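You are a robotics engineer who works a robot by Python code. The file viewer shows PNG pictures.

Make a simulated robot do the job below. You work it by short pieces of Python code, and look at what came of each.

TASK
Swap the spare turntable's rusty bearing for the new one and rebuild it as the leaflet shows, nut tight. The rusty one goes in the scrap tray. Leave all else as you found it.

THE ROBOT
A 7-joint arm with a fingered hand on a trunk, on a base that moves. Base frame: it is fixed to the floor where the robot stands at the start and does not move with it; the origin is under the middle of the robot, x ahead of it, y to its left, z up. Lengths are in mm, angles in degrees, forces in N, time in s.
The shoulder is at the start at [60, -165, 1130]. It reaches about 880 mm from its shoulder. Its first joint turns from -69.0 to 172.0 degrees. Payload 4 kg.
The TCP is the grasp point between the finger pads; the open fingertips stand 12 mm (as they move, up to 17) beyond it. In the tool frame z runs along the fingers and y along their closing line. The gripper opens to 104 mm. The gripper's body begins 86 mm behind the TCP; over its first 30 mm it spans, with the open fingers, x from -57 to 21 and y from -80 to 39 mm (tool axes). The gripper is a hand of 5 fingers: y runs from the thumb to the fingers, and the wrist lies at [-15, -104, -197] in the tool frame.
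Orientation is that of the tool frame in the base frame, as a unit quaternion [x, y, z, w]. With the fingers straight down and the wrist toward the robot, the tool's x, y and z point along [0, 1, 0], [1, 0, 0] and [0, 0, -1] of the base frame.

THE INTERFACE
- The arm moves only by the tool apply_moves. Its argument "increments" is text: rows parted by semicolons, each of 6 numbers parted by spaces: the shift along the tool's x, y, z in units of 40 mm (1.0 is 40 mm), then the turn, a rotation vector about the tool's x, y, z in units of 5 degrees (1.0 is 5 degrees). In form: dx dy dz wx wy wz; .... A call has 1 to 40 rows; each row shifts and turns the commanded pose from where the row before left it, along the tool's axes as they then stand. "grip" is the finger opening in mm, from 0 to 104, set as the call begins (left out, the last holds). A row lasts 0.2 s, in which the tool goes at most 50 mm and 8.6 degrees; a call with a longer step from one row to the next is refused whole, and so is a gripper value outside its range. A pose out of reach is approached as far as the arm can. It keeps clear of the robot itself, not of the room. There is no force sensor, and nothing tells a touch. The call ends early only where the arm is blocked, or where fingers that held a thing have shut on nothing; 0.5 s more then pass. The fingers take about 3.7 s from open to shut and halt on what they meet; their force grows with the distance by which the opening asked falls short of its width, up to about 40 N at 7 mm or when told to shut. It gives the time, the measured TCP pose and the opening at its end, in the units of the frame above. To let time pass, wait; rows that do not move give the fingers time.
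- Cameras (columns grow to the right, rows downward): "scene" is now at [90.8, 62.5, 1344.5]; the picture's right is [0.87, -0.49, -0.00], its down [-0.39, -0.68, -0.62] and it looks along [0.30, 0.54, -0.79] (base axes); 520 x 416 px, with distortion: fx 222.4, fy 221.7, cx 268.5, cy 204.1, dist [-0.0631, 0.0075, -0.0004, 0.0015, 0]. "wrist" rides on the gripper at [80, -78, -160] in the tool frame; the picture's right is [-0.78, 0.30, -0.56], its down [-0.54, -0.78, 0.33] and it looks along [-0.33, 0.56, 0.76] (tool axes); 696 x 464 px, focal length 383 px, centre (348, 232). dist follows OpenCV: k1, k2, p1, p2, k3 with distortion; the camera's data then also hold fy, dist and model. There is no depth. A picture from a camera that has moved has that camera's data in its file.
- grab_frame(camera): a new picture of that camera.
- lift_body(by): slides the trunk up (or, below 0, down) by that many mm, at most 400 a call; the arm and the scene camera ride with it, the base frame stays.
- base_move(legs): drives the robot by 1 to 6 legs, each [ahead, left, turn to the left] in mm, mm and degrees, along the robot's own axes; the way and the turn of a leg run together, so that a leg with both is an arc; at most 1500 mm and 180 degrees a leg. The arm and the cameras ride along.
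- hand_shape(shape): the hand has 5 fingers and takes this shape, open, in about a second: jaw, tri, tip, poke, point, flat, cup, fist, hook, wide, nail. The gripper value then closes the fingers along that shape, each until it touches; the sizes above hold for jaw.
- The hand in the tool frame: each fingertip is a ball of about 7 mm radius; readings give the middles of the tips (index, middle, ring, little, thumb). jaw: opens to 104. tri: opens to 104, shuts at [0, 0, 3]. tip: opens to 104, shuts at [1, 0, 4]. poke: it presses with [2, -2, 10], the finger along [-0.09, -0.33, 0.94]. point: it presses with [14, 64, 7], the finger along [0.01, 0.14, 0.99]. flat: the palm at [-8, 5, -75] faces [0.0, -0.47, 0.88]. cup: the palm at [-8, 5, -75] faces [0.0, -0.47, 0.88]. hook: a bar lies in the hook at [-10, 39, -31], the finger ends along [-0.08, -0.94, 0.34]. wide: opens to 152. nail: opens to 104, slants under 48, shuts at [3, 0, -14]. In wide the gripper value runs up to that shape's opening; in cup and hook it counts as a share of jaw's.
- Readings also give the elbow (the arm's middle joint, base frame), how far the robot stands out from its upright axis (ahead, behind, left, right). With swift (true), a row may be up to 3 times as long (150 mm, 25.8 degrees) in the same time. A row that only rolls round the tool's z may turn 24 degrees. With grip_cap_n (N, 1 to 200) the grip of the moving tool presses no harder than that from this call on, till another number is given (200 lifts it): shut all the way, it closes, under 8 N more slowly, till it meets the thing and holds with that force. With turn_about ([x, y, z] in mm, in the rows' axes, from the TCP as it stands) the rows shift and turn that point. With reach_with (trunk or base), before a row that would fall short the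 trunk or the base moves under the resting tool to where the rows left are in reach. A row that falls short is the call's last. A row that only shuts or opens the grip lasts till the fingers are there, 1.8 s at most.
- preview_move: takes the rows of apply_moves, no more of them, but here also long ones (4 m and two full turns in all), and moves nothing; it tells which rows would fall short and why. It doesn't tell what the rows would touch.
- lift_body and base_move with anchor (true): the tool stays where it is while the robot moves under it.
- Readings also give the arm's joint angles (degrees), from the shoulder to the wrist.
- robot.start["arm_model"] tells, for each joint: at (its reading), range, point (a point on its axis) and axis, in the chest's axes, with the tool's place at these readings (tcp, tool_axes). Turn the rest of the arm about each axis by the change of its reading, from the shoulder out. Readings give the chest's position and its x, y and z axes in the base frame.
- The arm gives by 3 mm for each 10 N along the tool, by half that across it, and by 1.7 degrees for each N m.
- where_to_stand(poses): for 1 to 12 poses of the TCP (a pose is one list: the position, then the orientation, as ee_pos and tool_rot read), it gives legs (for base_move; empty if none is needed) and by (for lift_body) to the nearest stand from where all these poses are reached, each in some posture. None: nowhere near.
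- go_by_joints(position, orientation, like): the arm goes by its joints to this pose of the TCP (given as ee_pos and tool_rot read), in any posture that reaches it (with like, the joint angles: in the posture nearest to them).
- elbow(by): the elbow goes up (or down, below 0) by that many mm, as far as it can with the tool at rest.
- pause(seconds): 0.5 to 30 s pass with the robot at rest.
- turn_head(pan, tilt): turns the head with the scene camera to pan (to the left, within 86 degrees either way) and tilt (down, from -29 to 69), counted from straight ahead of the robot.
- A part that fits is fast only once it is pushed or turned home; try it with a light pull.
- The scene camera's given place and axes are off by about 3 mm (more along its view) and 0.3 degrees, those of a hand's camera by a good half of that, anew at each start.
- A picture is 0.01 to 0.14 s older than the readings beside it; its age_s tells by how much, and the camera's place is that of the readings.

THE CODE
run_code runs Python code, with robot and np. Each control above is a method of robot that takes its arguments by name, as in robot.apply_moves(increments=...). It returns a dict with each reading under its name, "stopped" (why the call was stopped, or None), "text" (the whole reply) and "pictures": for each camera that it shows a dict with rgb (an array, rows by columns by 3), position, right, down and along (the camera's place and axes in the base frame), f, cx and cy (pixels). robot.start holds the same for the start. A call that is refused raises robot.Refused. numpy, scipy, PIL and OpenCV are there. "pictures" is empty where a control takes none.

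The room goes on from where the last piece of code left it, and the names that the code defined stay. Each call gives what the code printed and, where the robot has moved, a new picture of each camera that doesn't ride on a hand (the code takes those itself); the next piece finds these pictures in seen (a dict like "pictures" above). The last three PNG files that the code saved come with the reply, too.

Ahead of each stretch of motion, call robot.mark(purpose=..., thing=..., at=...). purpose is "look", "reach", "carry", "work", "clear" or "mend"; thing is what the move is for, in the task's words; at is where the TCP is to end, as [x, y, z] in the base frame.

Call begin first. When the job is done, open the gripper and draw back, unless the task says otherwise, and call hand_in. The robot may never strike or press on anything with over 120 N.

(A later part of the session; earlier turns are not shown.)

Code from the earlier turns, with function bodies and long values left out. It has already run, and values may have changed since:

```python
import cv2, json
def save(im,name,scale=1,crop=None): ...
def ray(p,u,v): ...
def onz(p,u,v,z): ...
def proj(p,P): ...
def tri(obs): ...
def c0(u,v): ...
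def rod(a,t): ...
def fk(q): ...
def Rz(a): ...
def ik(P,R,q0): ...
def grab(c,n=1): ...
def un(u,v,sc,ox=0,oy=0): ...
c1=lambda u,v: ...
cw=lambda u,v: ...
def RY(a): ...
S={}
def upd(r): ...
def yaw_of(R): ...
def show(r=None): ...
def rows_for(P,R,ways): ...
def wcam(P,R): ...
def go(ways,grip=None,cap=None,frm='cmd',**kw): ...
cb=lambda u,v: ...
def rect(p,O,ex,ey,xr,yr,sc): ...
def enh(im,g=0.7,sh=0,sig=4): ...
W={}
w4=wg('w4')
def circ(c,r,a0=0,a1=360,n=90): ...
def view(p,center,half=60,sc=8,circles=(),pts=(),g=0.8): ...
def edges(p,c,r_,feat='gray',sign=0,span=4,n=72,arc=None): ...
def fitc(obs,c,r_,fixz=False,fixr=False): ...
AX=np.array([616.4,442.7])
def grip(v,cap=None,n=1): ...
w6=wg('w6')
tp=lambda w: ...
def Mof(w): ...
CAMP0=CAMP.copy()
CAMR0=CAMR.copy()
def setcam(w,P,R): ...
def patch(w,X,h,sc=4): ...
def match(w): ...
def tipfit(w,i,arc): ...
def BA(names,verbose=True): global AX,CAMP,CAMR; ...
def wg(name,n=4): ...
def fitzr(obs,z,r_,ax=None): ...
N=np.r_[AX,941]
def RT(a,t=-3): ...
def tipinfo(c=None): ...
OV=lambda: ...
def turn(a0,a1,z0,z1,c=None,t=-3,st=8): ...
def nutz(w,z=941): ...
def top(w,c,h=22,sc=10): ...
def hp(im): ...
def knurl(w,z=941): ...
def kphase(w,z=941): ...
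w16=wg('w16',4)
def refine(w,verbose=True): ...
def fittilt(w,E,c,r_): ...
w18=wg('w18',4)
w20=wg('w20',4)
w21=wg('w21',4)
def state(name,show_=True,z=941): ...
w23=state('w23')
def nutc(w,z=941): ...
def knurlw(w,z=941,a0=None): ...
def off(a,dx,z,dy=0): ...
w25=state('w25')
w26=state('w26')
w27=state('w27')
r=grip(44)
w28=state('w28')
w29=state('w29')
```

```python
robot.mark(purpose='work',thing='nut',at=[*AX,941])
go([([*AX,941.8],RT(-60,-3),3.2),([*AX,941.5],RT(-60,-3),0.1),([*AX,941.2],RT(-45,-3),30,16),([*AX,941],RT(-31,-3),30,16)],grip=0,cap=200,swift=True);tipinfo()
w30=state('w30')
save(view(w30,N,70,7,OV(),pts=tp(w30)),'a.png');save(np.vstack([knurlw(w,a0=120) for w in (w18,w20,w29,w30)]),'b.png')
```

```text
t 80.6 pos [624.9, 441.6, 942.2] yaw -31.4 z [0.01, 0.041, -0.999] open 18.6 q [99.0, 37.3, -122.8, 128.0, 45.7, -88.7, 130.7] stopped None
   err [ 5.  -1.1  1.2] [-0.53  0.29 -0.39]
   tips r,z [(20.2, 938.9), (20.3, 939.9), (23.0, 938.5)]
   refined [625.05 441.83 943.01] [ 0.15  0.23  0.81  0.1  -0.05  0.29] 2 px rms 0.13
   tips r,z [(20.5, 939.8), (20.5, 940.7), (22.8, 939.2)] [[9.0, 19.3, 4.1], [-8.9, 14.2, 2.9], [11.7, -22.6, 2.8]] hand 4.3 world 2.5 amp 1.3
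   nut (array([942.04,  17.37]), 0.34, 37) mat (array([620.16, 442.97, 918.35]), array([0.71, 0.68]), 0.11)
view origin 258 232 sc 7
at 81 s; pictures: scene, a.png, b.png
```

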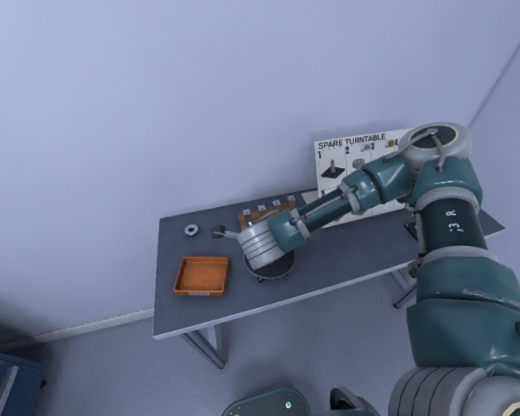

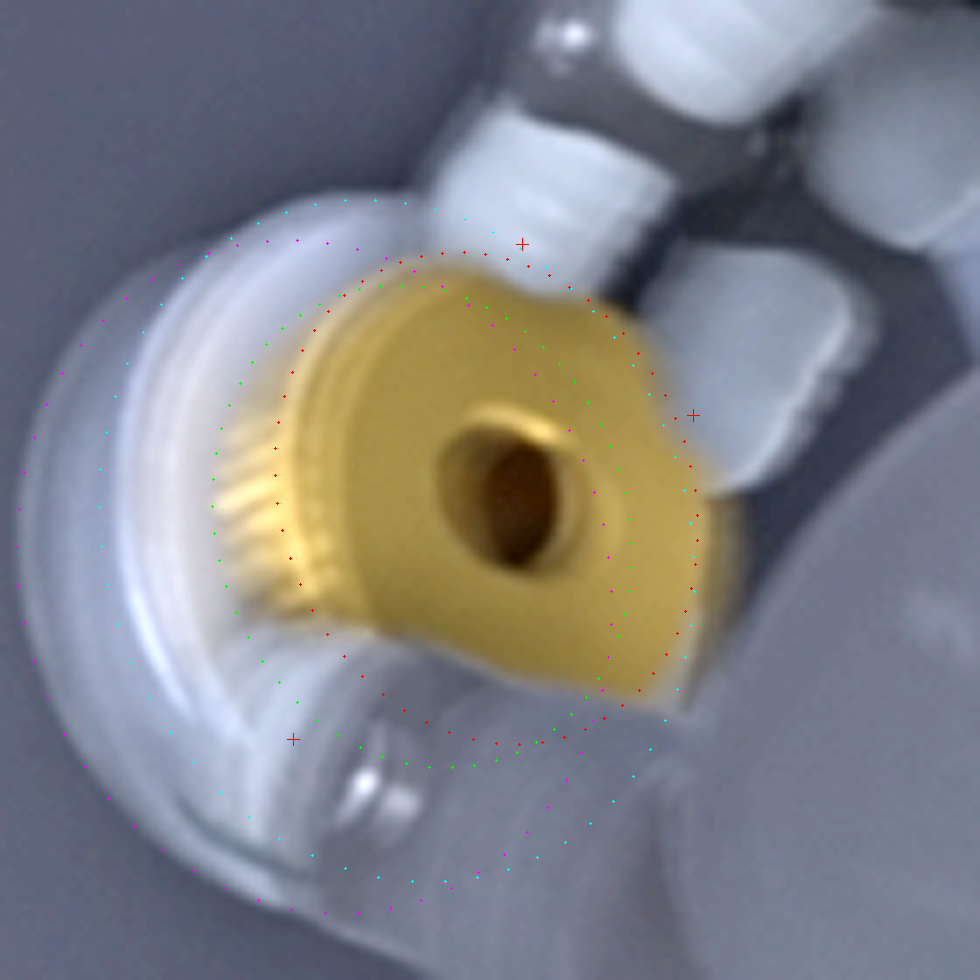

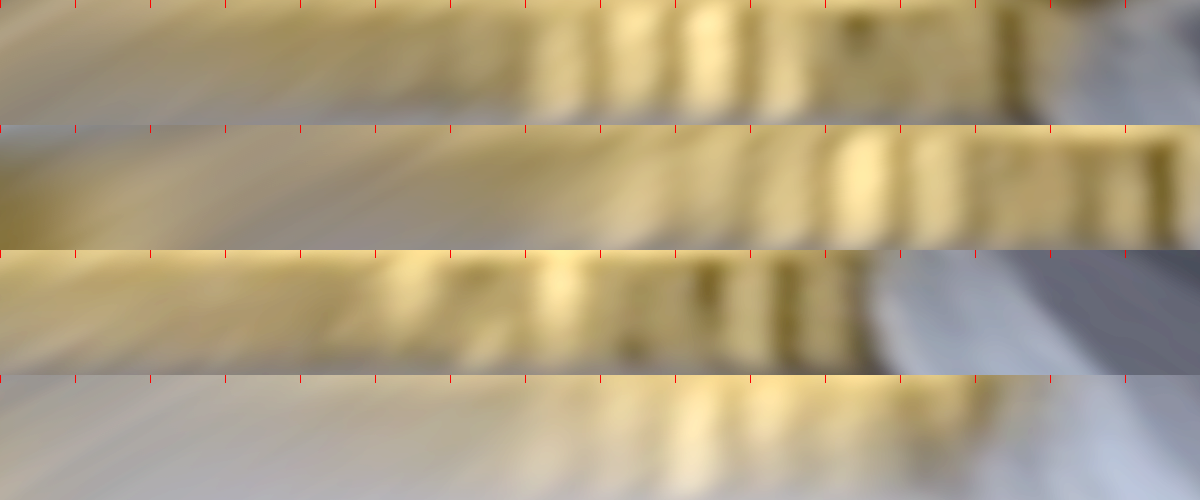

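```python
r=robot.grab_frame(camera='wrist');print(r['text'],r.keys())
w31=wg('w31',1)
save(view(w31,N,70,7,OV()),'a.png')
def refine2(w):
    setcam(w,w['pos0']-w['M0']@CAMR0.T@CAMP0,w['M0']@CAMR0.T);w['P']=w['pos0']-w['M0']@CAMR0.T@CAMP0;w['R']=w['M0']@CAMR0.T;w['m']=match(w);refine(w)
refine2(w31)
save(np.vstack([knurlw(w,a0=120) for w in (w18,w20,w29,w31)]),'b.png')
```

```text
taken dict_keys(['stopped', 'text', 'taken', 'pictures'])
view origin 260 231 sc 7
   refined [621.09 442.16 942.85] [ 1.59 -1.1  -0.08 -0.02 -0.01  0.  ] 10 px rms 0.13
at 81 s; pictures: a.png, b.png
```

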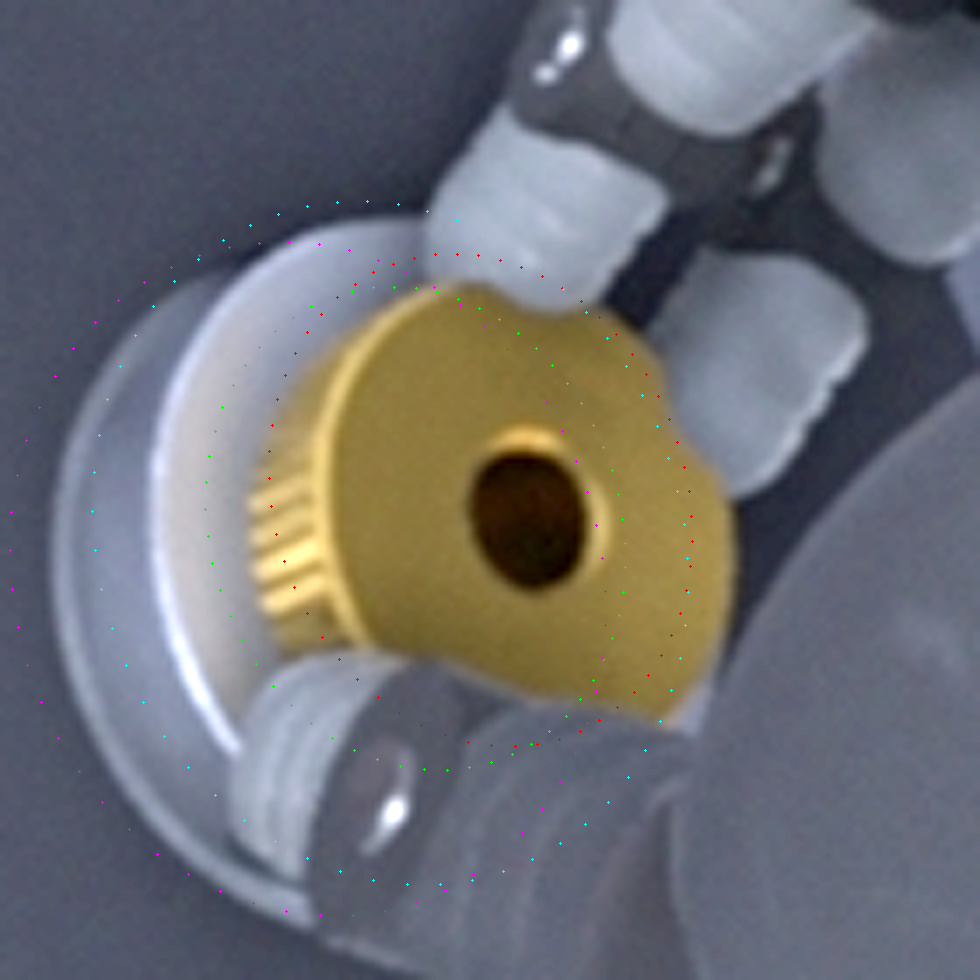

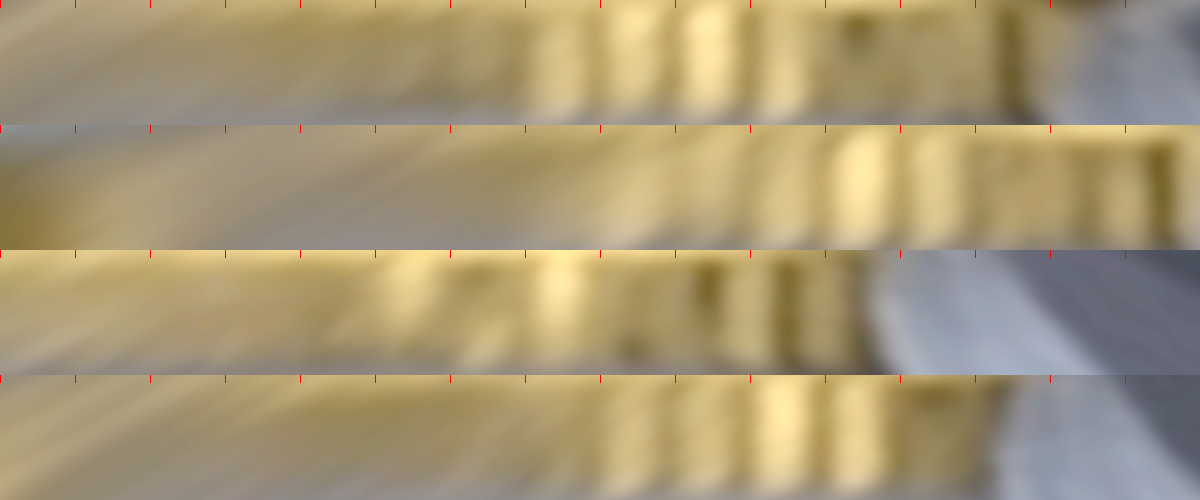

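```python
robot.mark(purpose='work',thing='nut',at=[*AX,941.5])
go(turn(-31,-78,941,941.8,st=8));tipinfo()
w32=state('w32')
save(view(w32,N,70,7,OV(),pts=tp(w32)),'a.png');save(np.vstack([knurlw(w,a0=97.5) for w in (w6,w16,w23,w32)]),'b.png')
```

```text
t 83.0 pos [624.6, 453.3, 945.5] yaw -75.3 z [0.052, 0.053, -0.997] open 2.3 q [91.0, 28.1, -111.3, 111.6, 68.0, -109.1, 160.4] stopped stopped in row 6: the held thing left the tool; the commanded pose is now the measured one
   err [ 4.7 10.6  3.7] [ 1.56 -0.39  2.76]
time_s: 83.0
ee_pos: [624.6, 453.3, 945.5]
tool_rot: [0.505, 0.863, 0.036, 0.009]
opening: 2.3
shape: tri
fingertips: [[8.8, 6.2, 4.6], [-9.4, 13.3, 6.8], [-25.4, -4.4, -68.8], [-36.8, -4.4, -73.2], [0.4, 11.5, -6.9]]
joint angles: [91.0, 28.1, -111.3, 111.6, 68.0, -109.1, 160.4]
elbow: [829.1, 404.4, 1243.9]
joints allow a turn about the tool's z of: [10.0, -120.0]
trunk travel left (down, up): [-743.0, 167.0]
robot x, y, heading: [621.8, -32.3, 104.7]
stands out: [499.0, 240.0, 240.0, 383.0]
chest position: [625.9, -27.1, 1247.6]
chest axes: [[-0.2554, 0.9668, -0.0034], [-0.9668, -0.2554, 0.0028], [0.0018, 0.004, 1.0]]
head pan, tilt: [-14.9, 45.0]
stopped in row 6: the held thing left the tool; the commanded pose is now the measured one
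   tips r,z [(22.4, 941.5), (23.2, 939.5), (21.5, 953.2)]
   refined [624.08 453.4  945.11] [-0.52  0.1  -0.39  0.01 -0.    0.15] 11 px rms 0.09
   tips r,z [(22.3, 941.1), (22.7, 939.1), (21.2, 952.8)] [[8.8, 6.2, 4.6], [-9.4, 13.3, 6.8], [0.4, 11.5, -6.9]] hand 6.5 world 5.9 amp 7.3
   nut (array([945.02,  16.18]), 0.31, 12) mat (array([620.38, 443.16, 916.56]), array([-0.07, -0.25]), 0.03)
view origin 271 259 sc 7
at 83 s; pictures: scene, a.png, b.png
```

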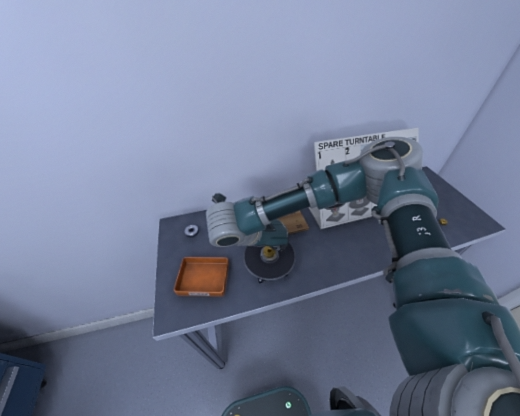

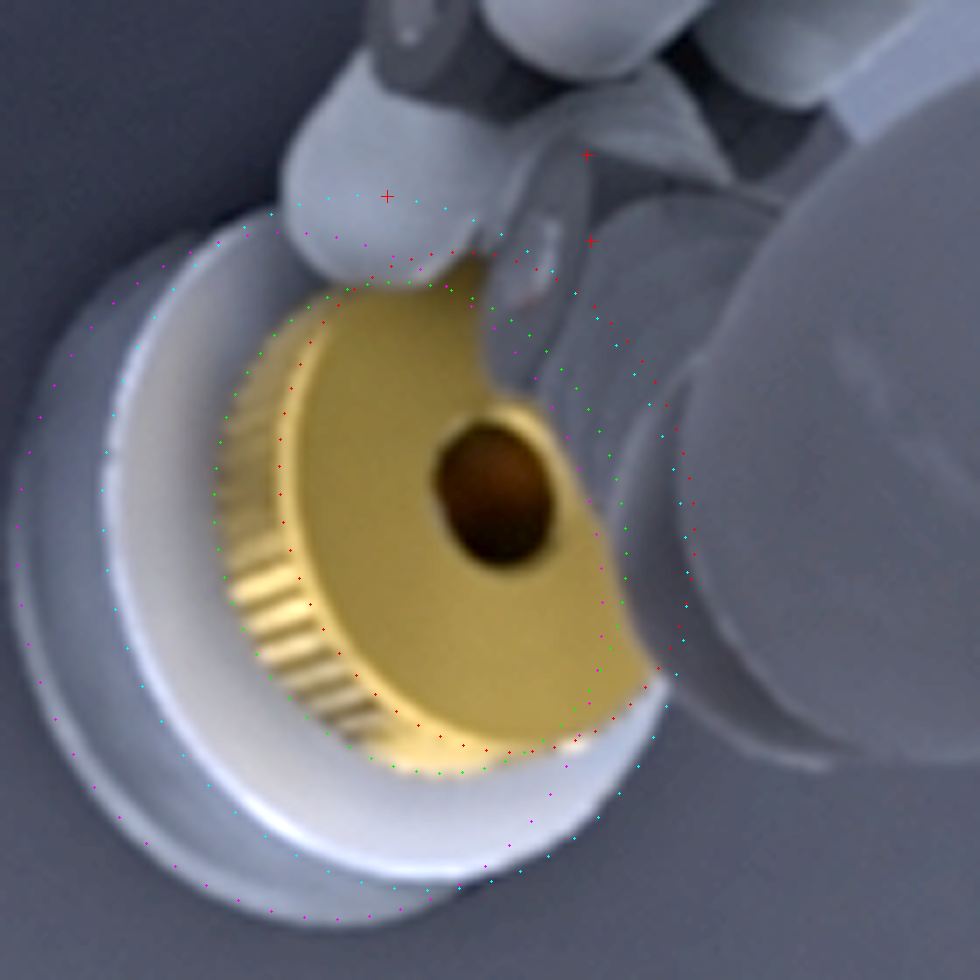

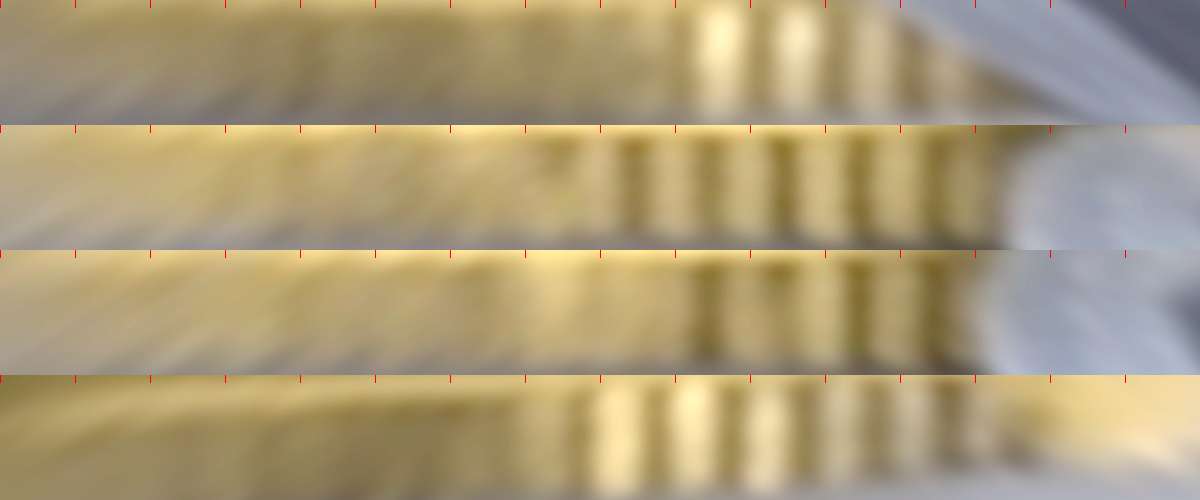

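```python
S['CP'],S['CR']=S['P'].copy(),S['R'].copy()
robot.mark(purpose='mend',thing='nut',at=[*AX,960])
grip(48)
go([([*AX,960],RT(-75,0),8,6)])
w33=state('w33')
save(view(w33,N,70,7,OV(),pts=tp(w33)),'a.png');save(np.vstack([knurlw(w,a0=97.5) for w in (w4,w6,w16,w23,w33)]),'b.png')
```

```text
t 85.4 pos [625.9, 452.0, 945.2] yaw -75.1 z [0.05, 0.045, -0.998] open 51.5 q [91.0, 28.9, -111.3, 112.0, 68.0, -108.7, 160.0] stopped None
   tips [[8.7, 30.5, 4.2], [-7.9, 31.4, 3.6], [-25.3, -6.7, -55.9], [-36.4, -8.4, -61.6], [0.2, -35.4, 3.7]] err [ 1.3 -1.3 -0.3]
t 87.2 pos [618.9, 440.6, 958.7] yaw -75.1 z [-0.004, -0.007, -1.0] open 48.1 q [95.1, 29.4, -111.5, 113.8, 74.0, -105.5, 159.8] stopped None
   err [-1.  -2.1 -1.3] [-0.4   0.23 -0.11]
   refined [618.64 440.85 958.16] [-0.26  0.25 -0.54  0.   -0.    0.03] 10 px rms 0.10
   tips r,z [(29.5, 953.7), (30.7, 954.4), (34.8, 956.1)] [[8.7, 30.5, 4.2], [-7.9, 31.4, 3.6], [-0.4, -32.7, 2.3]] hand 6.4 world 5.8 amp 4.6
   nut (array([941.2 ,  17.33]), 0.13, 37) mat (array([620.18, 443.04, 916.97]), array([-0.04, -0.01]), 0.05)
view origin 252 236 sc 7
at 87 s; pictures: scene, a.png, b.png
```

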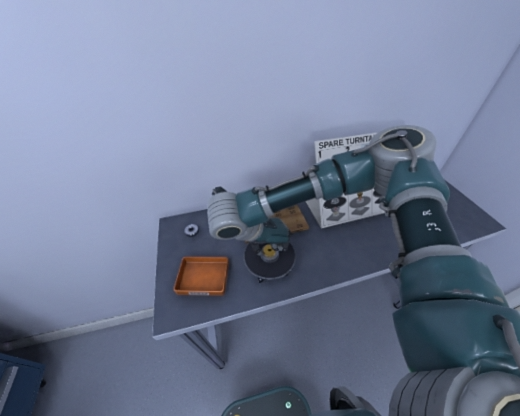

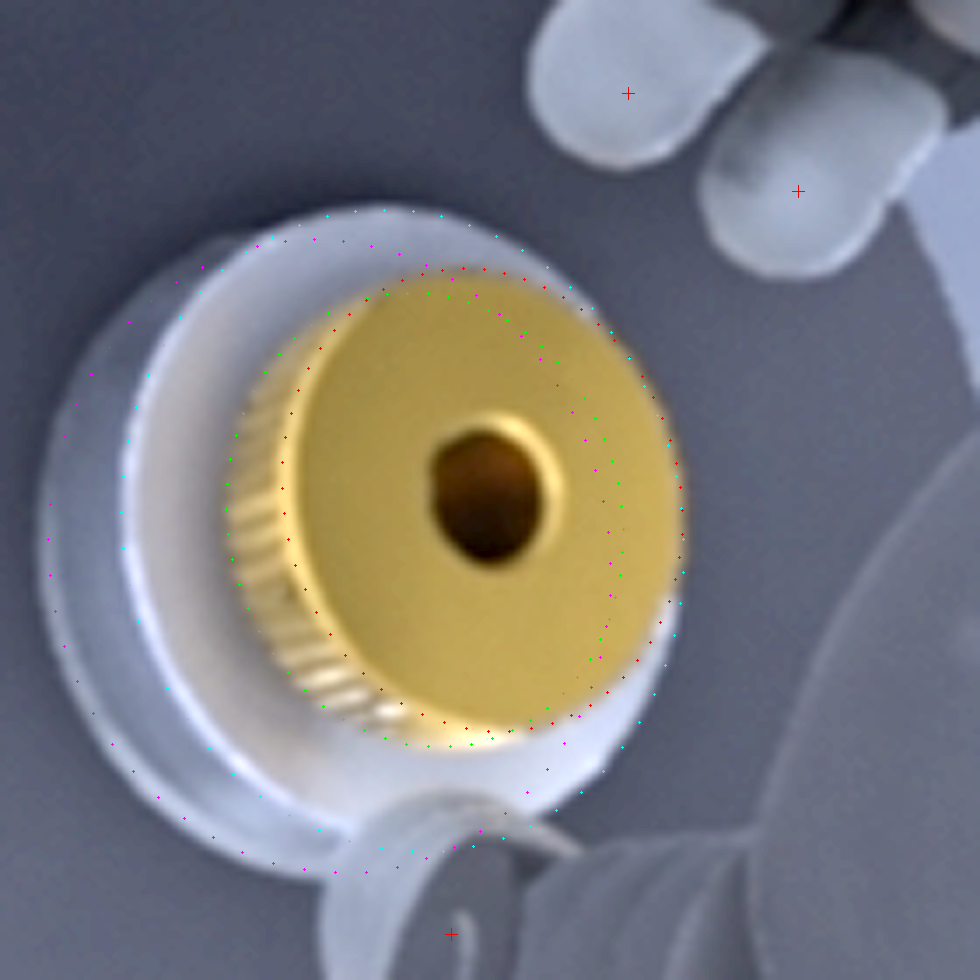

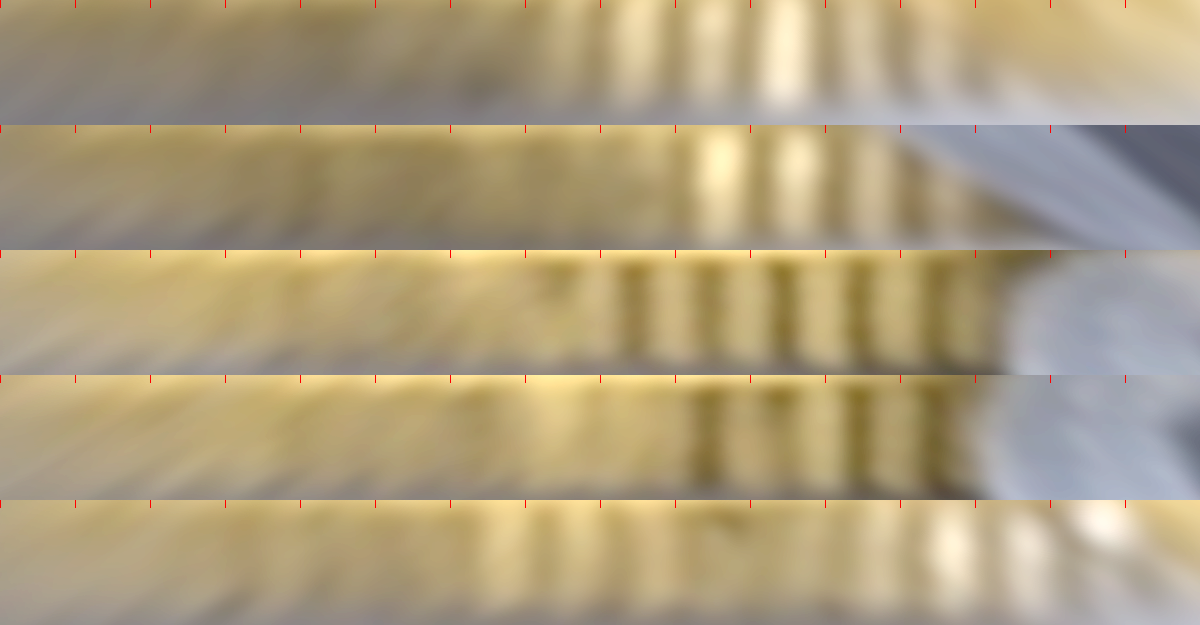

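```python
def holec(w,z=941.3):
    im=rect(w,[*AX,z],[1,0,0],[0,1,0],(-8,8),(-8,8),10).astype(float)[...,1]
    ref=np.median(im[im>np.percentile(im,40)]);m=im<0.62*ref
    n,lab,st,cen=cv2.connectedComponentsWithStats(m.astype(np.uint8));i=lab[80,80]
    return np.array([AX[0]-8+cen[i][0]/10,AX[1]+8-cen[i][1]/10]),np.sqrt(st[i,4]/np.pi)/10
def knurla(w,c,z=941,a0=97.5,span=150):
    A,Z=np.meshgrid(np.radians(a0+np.arange(0,span,.1)),np.arange(0,-10,-.125))
    X=np.stack([c[0]+17.8*np.cos(A),c[1]+17.8*np.sin(A),z+Z],-1)
    uv=proj(w,X.reshape(-1,3)).reshape(*A.shape,2).astype(np.float32)
    im=enh(cv2.remap(w['rgb'],uv[...,0],uv[...,1],cv2.INTER_LANCZOS4));im[:8,::75]=(255,0,0);return im
ns=('w4','w6','w7','w22','w23','w24','w25','w27','w28','w29','w31','w32','w33')
for n in ns: print(n,holec(W[n]))
save(np.vstack([knurla(W[n],holec(W[n])[0]) for n in ns]),'a.png')
```

```text
w4 (array([619.53, 442.58]), np.float64(5.046580425750202))
w6 (array([619.26, 443.18]), np.float64(5.03679441002391))
w7 (array([619.04, 442.72]), np.float64(5.177649912305664))
w22 (array([619.23, 442.62]), np.float64(5.107084498410009))
w23 (array([619.31, 442.63]), np.float64(5.117358140324015))
w24 (array([619.52, 442.26]), np.float64(5.105526082549243))
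w25 (array([619.23, 442.19]), np.float64(5.1486743265996235))
w27 (array([619.22, 442.43]), np.float64(5.098039055058965))
w28 (array([619.32, 442.37]), np.float64(5.159173643393734))
w29 (array([619.33, 442.29]), np.float64(5.20738122322508))
w31 (array([619.64, 442.06]), np.float64(5.141250134811764))
w32 (array([619.5 , 442.59]), np.float64(5.20615854623635))
w33 (array([619.11, 442.73]), np.float64(5.1486743265996235))
at 87 s; pictures: a.png
```

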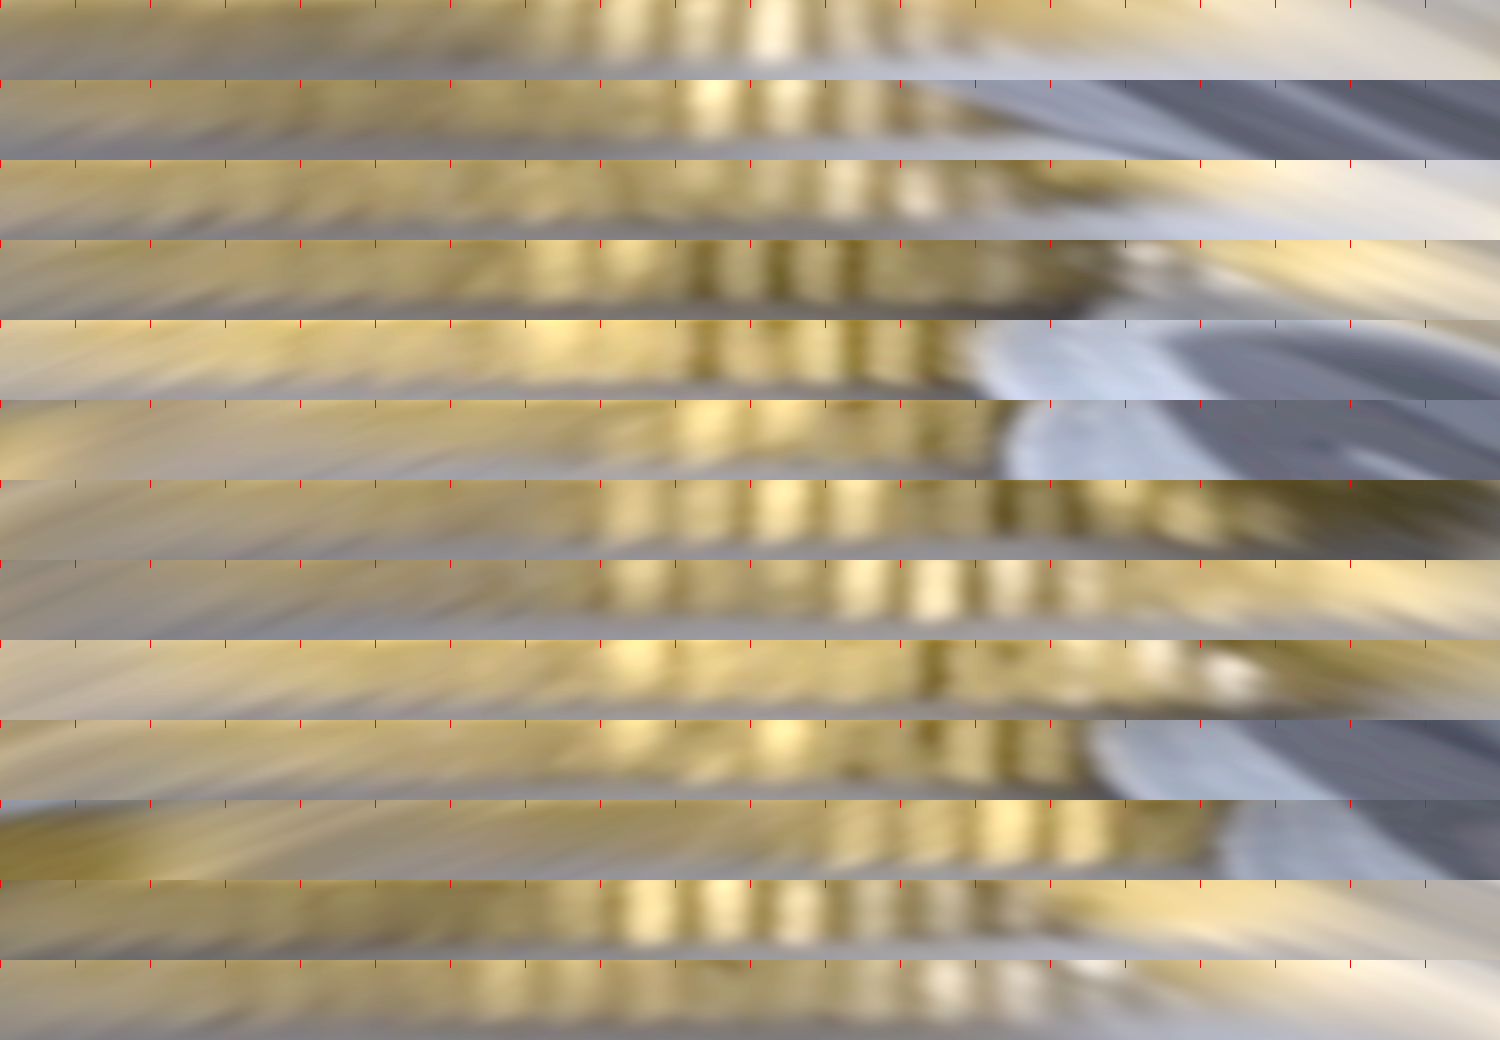

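```python
S['CP']=S['CP']+[-1.3,-1.85,-0.9]
robot.mark(purpose='reach',thing='nut',at=[*AX,942.5])
go([([*AX,946],RT(-62,-3),8,6),([*AX,942.5],RT(-62,-3),2)],grip=42)
w34=state('w34')
```

```text
t 88.7 pos [620.4, 441.5, 941.8] yaw -62.0 z [0.037, 0.025, -0.999] open 40.9 q [94.8, 29.3, -115.7, 117.4, 64.4, -102.9, 152.5] stopped None
   err [ 0.5 -1.2 -0.7] [-0.59  0.07 -0.05]
   refined [620.35 442.75 942.21] [-0.05  1.25  0.41  0.06  0.08 -0.03] 11 px rms 0.06
   tips r,z [(29.5, 939.0), (29.7, 939.5), (28.7, 938.0)] [[8.2, 27.9, 4.4], [-9.1, 27.7, 4.0], [-0.2, -29.2, 2.9]] hand 4.8 world 2.3 amp 5.9
   nut (array([941.78,  17.38]), 0.1, 37) mat (array([619.96, 442.75, 917.55]), array([-0.01, -0.04]), 0.04)
at 89 s; pictures: scene
```

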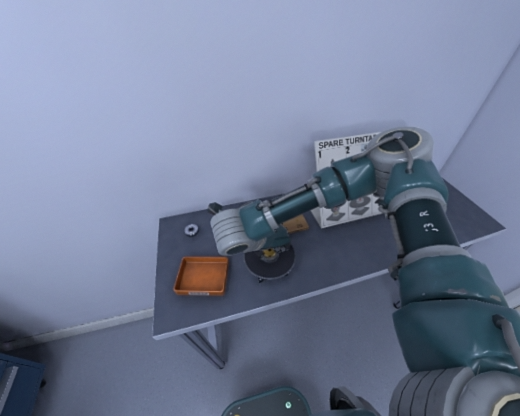

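```python
robot.mark(purpose='work',thing='nut',at=[*AX,941.8])
grip(0,cap=12)
go([([*AX,942.4],RT(-62,-3),0.025)]+turn(-62,-45,942.4,941.8,st=6),grip=0,cap=25)
w35=state('w35')
save(view(w35,N,70,7,OV(),pts=tp(w35)),'a.png');save(np.vstack([knurla(W[n],holec(W[n])[0]) for n in ('w24','w31','w33','w34','w35')]),'b.png')
```

```text
t 90.2 pos [618.4, 442.4, 941.9] yaw -62.1 z [0.036, 0.023, -0.999] open 29.2 q [94.8, 29.3, -115.6, 117.4, 64.4, -102.8, 152.4] stopped None
   tips [[9.4, 19.8, 3.4], [-9.1, 20.4, 4.4], [-25.1, -7.3, -61.2], [-35.8, -7.5, -66.5], [-0.4, -22.7, 2.8]] err [-1.5 -0.3 -0.6]
t 92.1 pos [620.7, 441.3, 942.0] yaw -45.3 z [0.018, 0.035, -0.999] open 23.9 q [96.8, 33.3, -118.8, 123.6, 54.3, -96.1, 140.7] stopped None
   err [ 0.8 -1.4  0.2] [-0.6   0.51 -0.34]
   refined [620.62 442.02 942.47] [-0.08  0.72  0.47  0.02  0.03  0.01] 12 px rms 0.06
   tips r,z [(20.7, 939.2), (21.6, 940.5), (22.9, 939.0)] [[9.1, 19.1, 4.0], [-10.0, 18.8, 2.7], [1.9, -22.8, 2.6]] hand 2.5 world 1.7 amp 1.5
   nut (array([941.26,  17.52]), 0.36, 37) mat (array([620.25, 442.75, 917.56]), array([0.18, 0.04]), 0.05)
view origin 266 234 sc 7
at 92 s; pictures: scene, a.png, b.png
```

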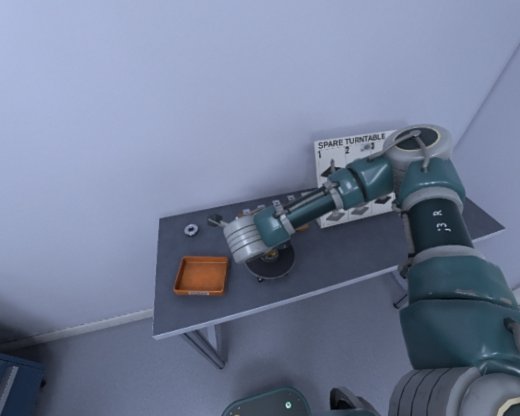

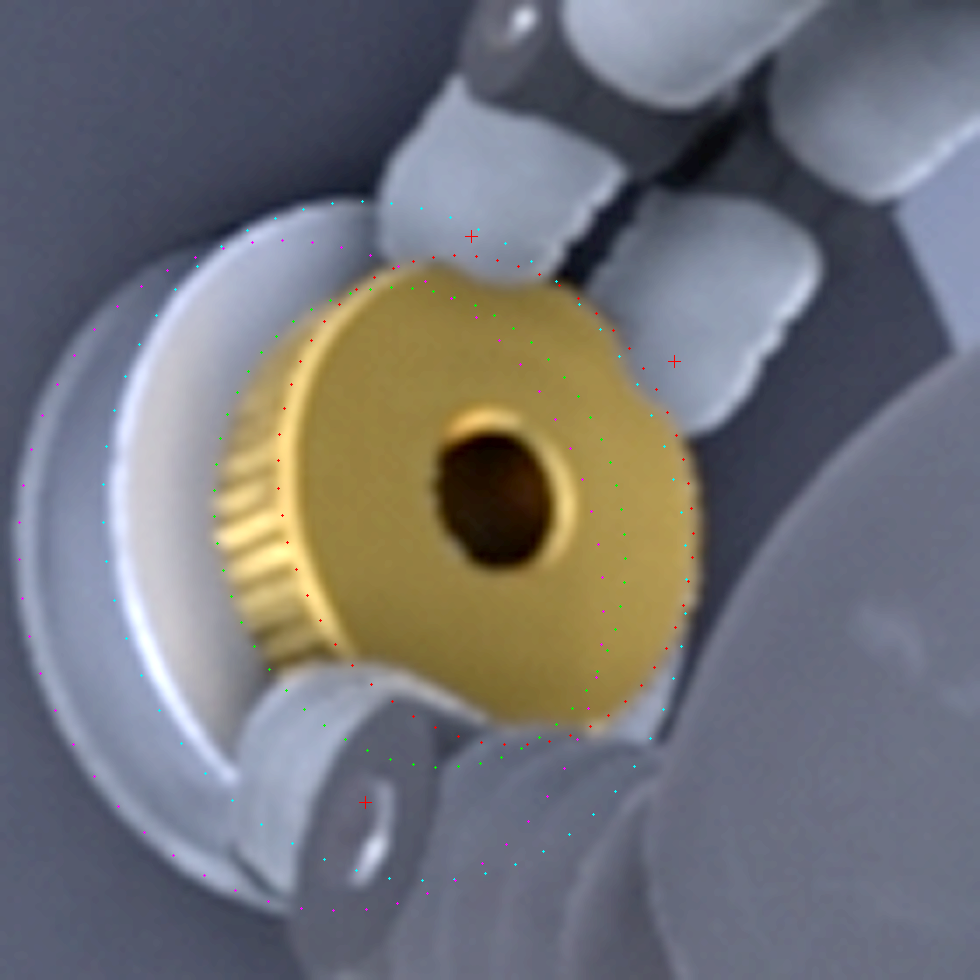

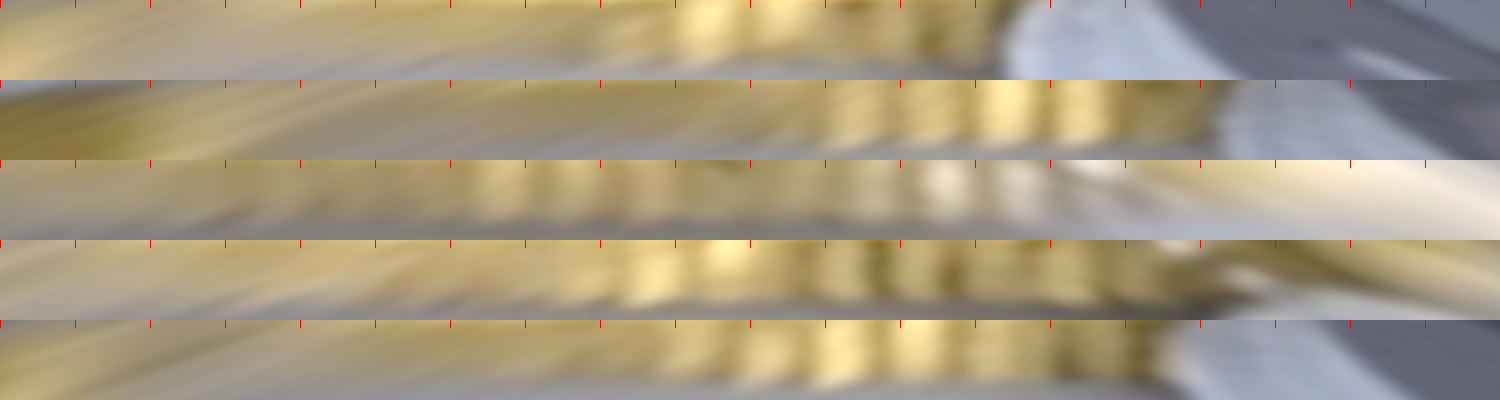

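```python
robot.mark(purpose='work',thing='nut',at=[*AX,941.5])
go(turn(-45,-5,941.8,941.5,st=8),cap=20)
w36=state('w36')
save(view(w36,N,70,7,OV(),pts=tp(w36)),'a.png');save(np.vstack([knurla(W[n],holec(W[n])[0],a0=135) for n in ('w31','w20','w35','w36')]),'b.png')
```

```text
t 93.4 pos [617.5, 441.4, 942.4] yaw -4.7 z [-0.01, 0.045, -0.999] open 23.8 q [100.3, 47.5, -125.0, 131.7, 34.0, -71.1, 106.5] stopped None
   err [-2.4 -1.3  0.9] [-0.36  0.06  0.27]
   refined [619.63 442.08 942.67] [ 2.13  0.68  0.27 -0.05 -0.05 -0.16] 5 px rms 0.14
   tips r,z [(21.0, 939.6), (20.3, 939.5), (23.1, 938.2)] [[9.1, 19.1, 4.0], [-8.6, 19.0, 4.0], [-0.2, -22.7, 3.4]] hand 1.7 world 4.1 amp 8.0
   nut (array([941.07,  17.5 ]), 0.43, 37) mat (array([620.26, 442.59, 917.54]), array([0.21, 0.13]), 0.05)
view origin 268 235 sc 7
at 93 s; pictures: scene, a.png, b.png
```

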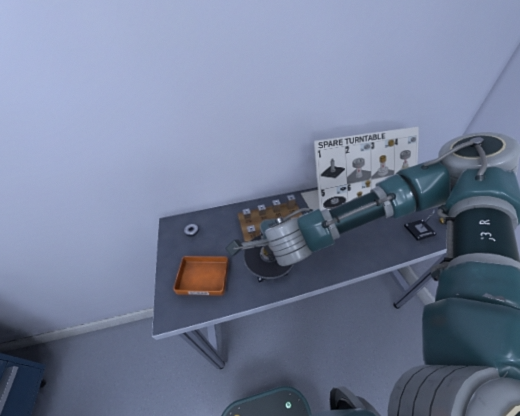

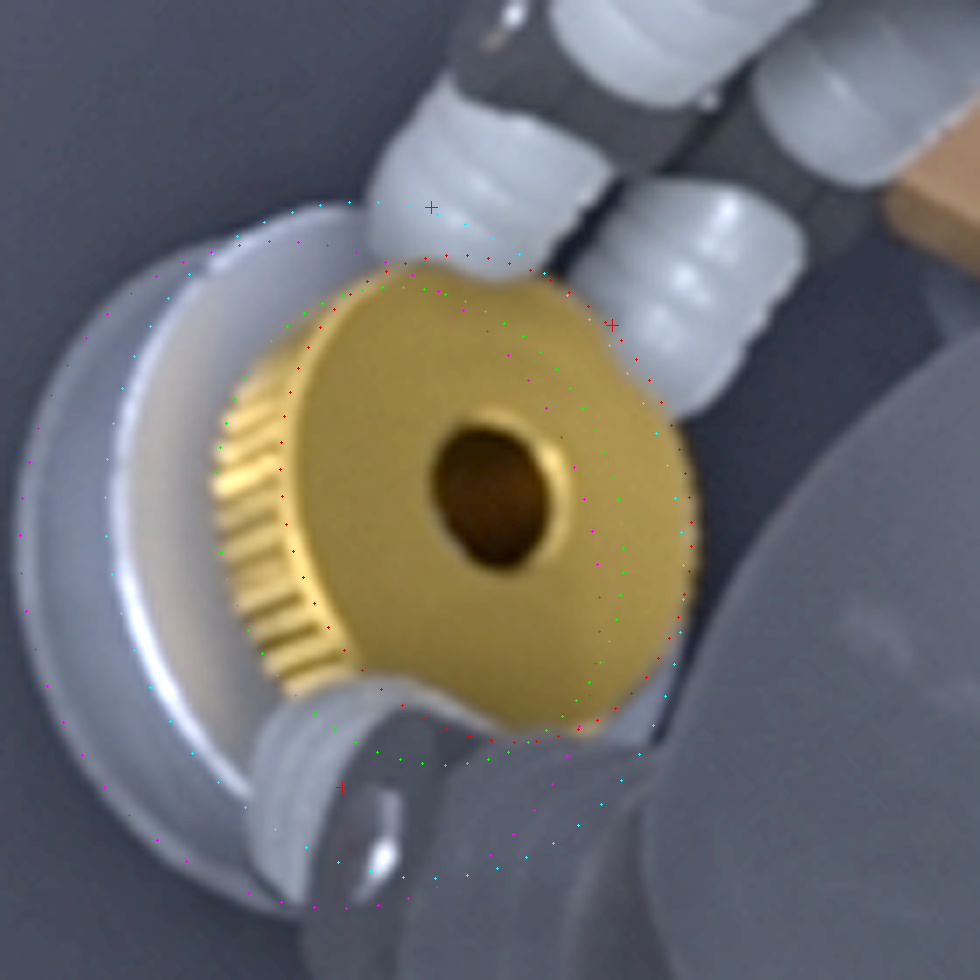

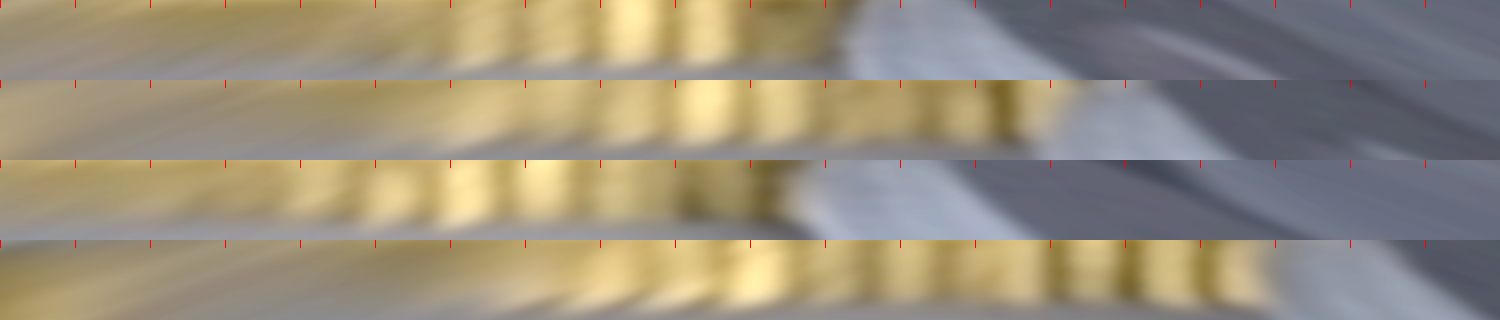

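```python
robot.mark(purpose='work',thing='nut',at=[*AX,946.5])
go(turn(-5,110,941.5,943.5,st=8.3),cap=15)
w37=state('w37');nutz(w37)
if S['r']['opening']>20 and not S['r']['stopped']:
    go(turn(110,222,943.5,947,st=8.3))
    w38=state('w38',z=942);nutz(w38,942)
    save(np.hstack([view(w,N,70,6,OV(),pts=tp(w)) for w in (w37,w38)]),'a.png')
```

```text
t 96.7 pos [619.1, 442.4, 942.8] yaw 109.8 z [-0.04, -0.038, -0.998] open 26.7 q [88.7, 52.2, -106.1, 97.3, 128.8, -60.8, -81.0] stopped None
   err [-0.8 -0.3 -0.7] [-0.46 -0.17 -0.18]
   tips r,z [(23.1, 940.2), (22.9, 940.2), (21.6, 938.2)] [[9.2, 20.3, 3.8], [-9.0, 20.0, 3.6], [-0.2, -22.7, 3.4]] hand 2.2 world 6.6 amp 14.8
   nut (array([942.27,  18.15]), 0.41, 37) mat (array([618.07, 442.36, 917.19]), array([-0.81,  0.31]), 0.04)
   mat (array([617.3 , 441.85, 915.69,  72.84]), 0.08, 30) nut (array([618.94, 442.02, 942.24,  17.6 ]), 0.16, 37)
   nut over mat 24.38 side [0.05 0.39]
t 99.9 pos [619.8, 442.5, 943.9] yaw -138.0 z [0.043, -0.038, -0.998] open 27.1 q [92.3, 23.9, -111.8, 87.8, 107.3, -107.0, -159.5] stopped None
   err [-0.1 -0.2 -3.1] [-0.53  0.03  0.01]
   tips r,z [(22.4, 941.2), (22.2, 941.5), (22.5, 939.2)] [[9.2, 20.3, 3.8], [-9.0, 20.0, 3.6], [-0.2, -22.7, 3.4]] hand 2.7 world 6.8 amp 5.7
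   nut (array([943.38,  17.53]), 0.32, 38) mat (array([619.78, 441.27, 917.19]), array([-0.05,  0.34]), 0.06)
   mat (array([619.71, 441.37, 917.37,  72.84]), 0.06, 35) nut (array([619.77, 443.28, 943.94,  17.6 ]), 0.33, 38)
   nut over mat 24.13 side [0.49 0.12]
view origin 266 237 sc 6
view origin 266 236 sc 6
at 100 s; pictures: scene, a.png
```

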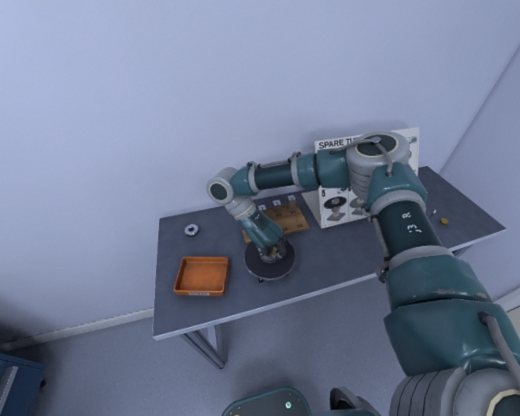

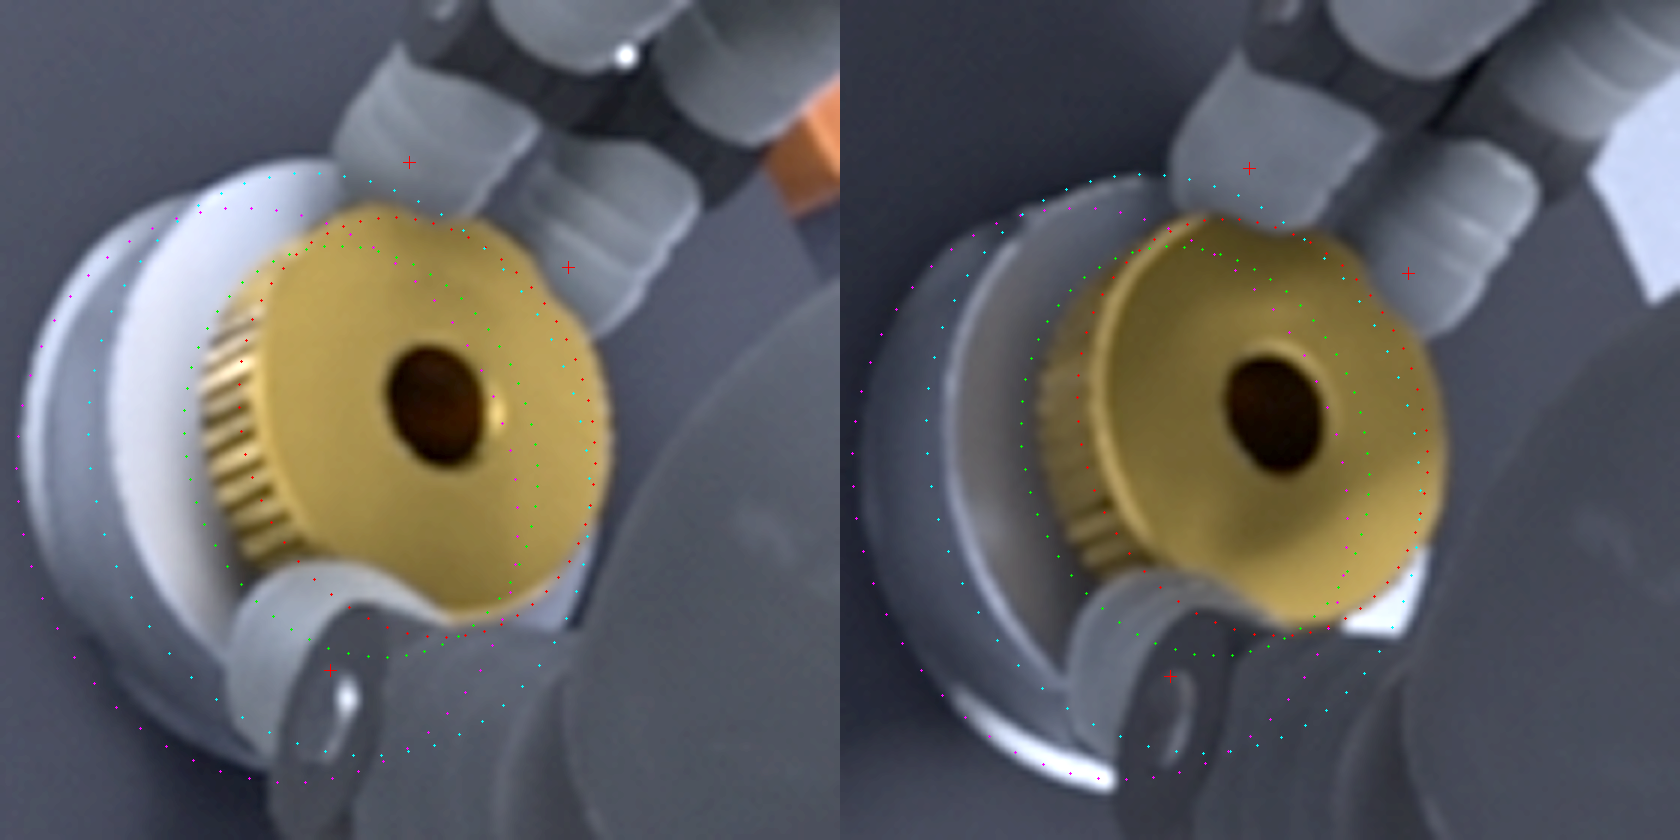

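```python
robot.mark(purpose='work',thing='nut',at=[*AX,950])
go([([*AX,950],RT(222,-3),1.5)])
w39=state('w39',z=943);nutz(w39,943)
save(np.hstack([view(w,N,70,6,OV(),pts=tp(w)) for w in (w38,w39)]),'a.png')
```

```text
t 100.4 pos [620.1, 442.5, 945.1] yaw -138.1 z [0.041, -0.039, -0.998] open 27.1 q [92.4, 24.0, -111.6, 87.9, 107.4, -107.1, -159.4] stopped None
   err [ 0.2 -0.2 -4.9] [-0.58  0.13 -0.15]
   tips r,z [(22.7, 942.5), (22.4, 942.7), (22.2, 940.4)] [[8.2, 20.8, 3.7], [-9.0, 20.0, 3.6], [-0.2, -22.7, 3.4]] hand 2.6 world 6.5 amp 4.9
   nut (array([944.64,  17.09]), 0.28, 37) mat (array([619.84, 441.25, 917.9 ]), array([0.01, 0.34]), 0.04)
   mat (array([619.76, 441.35, 918.05,  72.84]), 0.06, 35) nut (array([620.08, 441.75, 942.85,  17.6 ]), 0.38, 37)
   nut over mat 24.38 side [0.39 0.09]
view origin 266 236 sc 6
view origin 264 237 sc 6
at 100 s; pictures: scene, a.png
```

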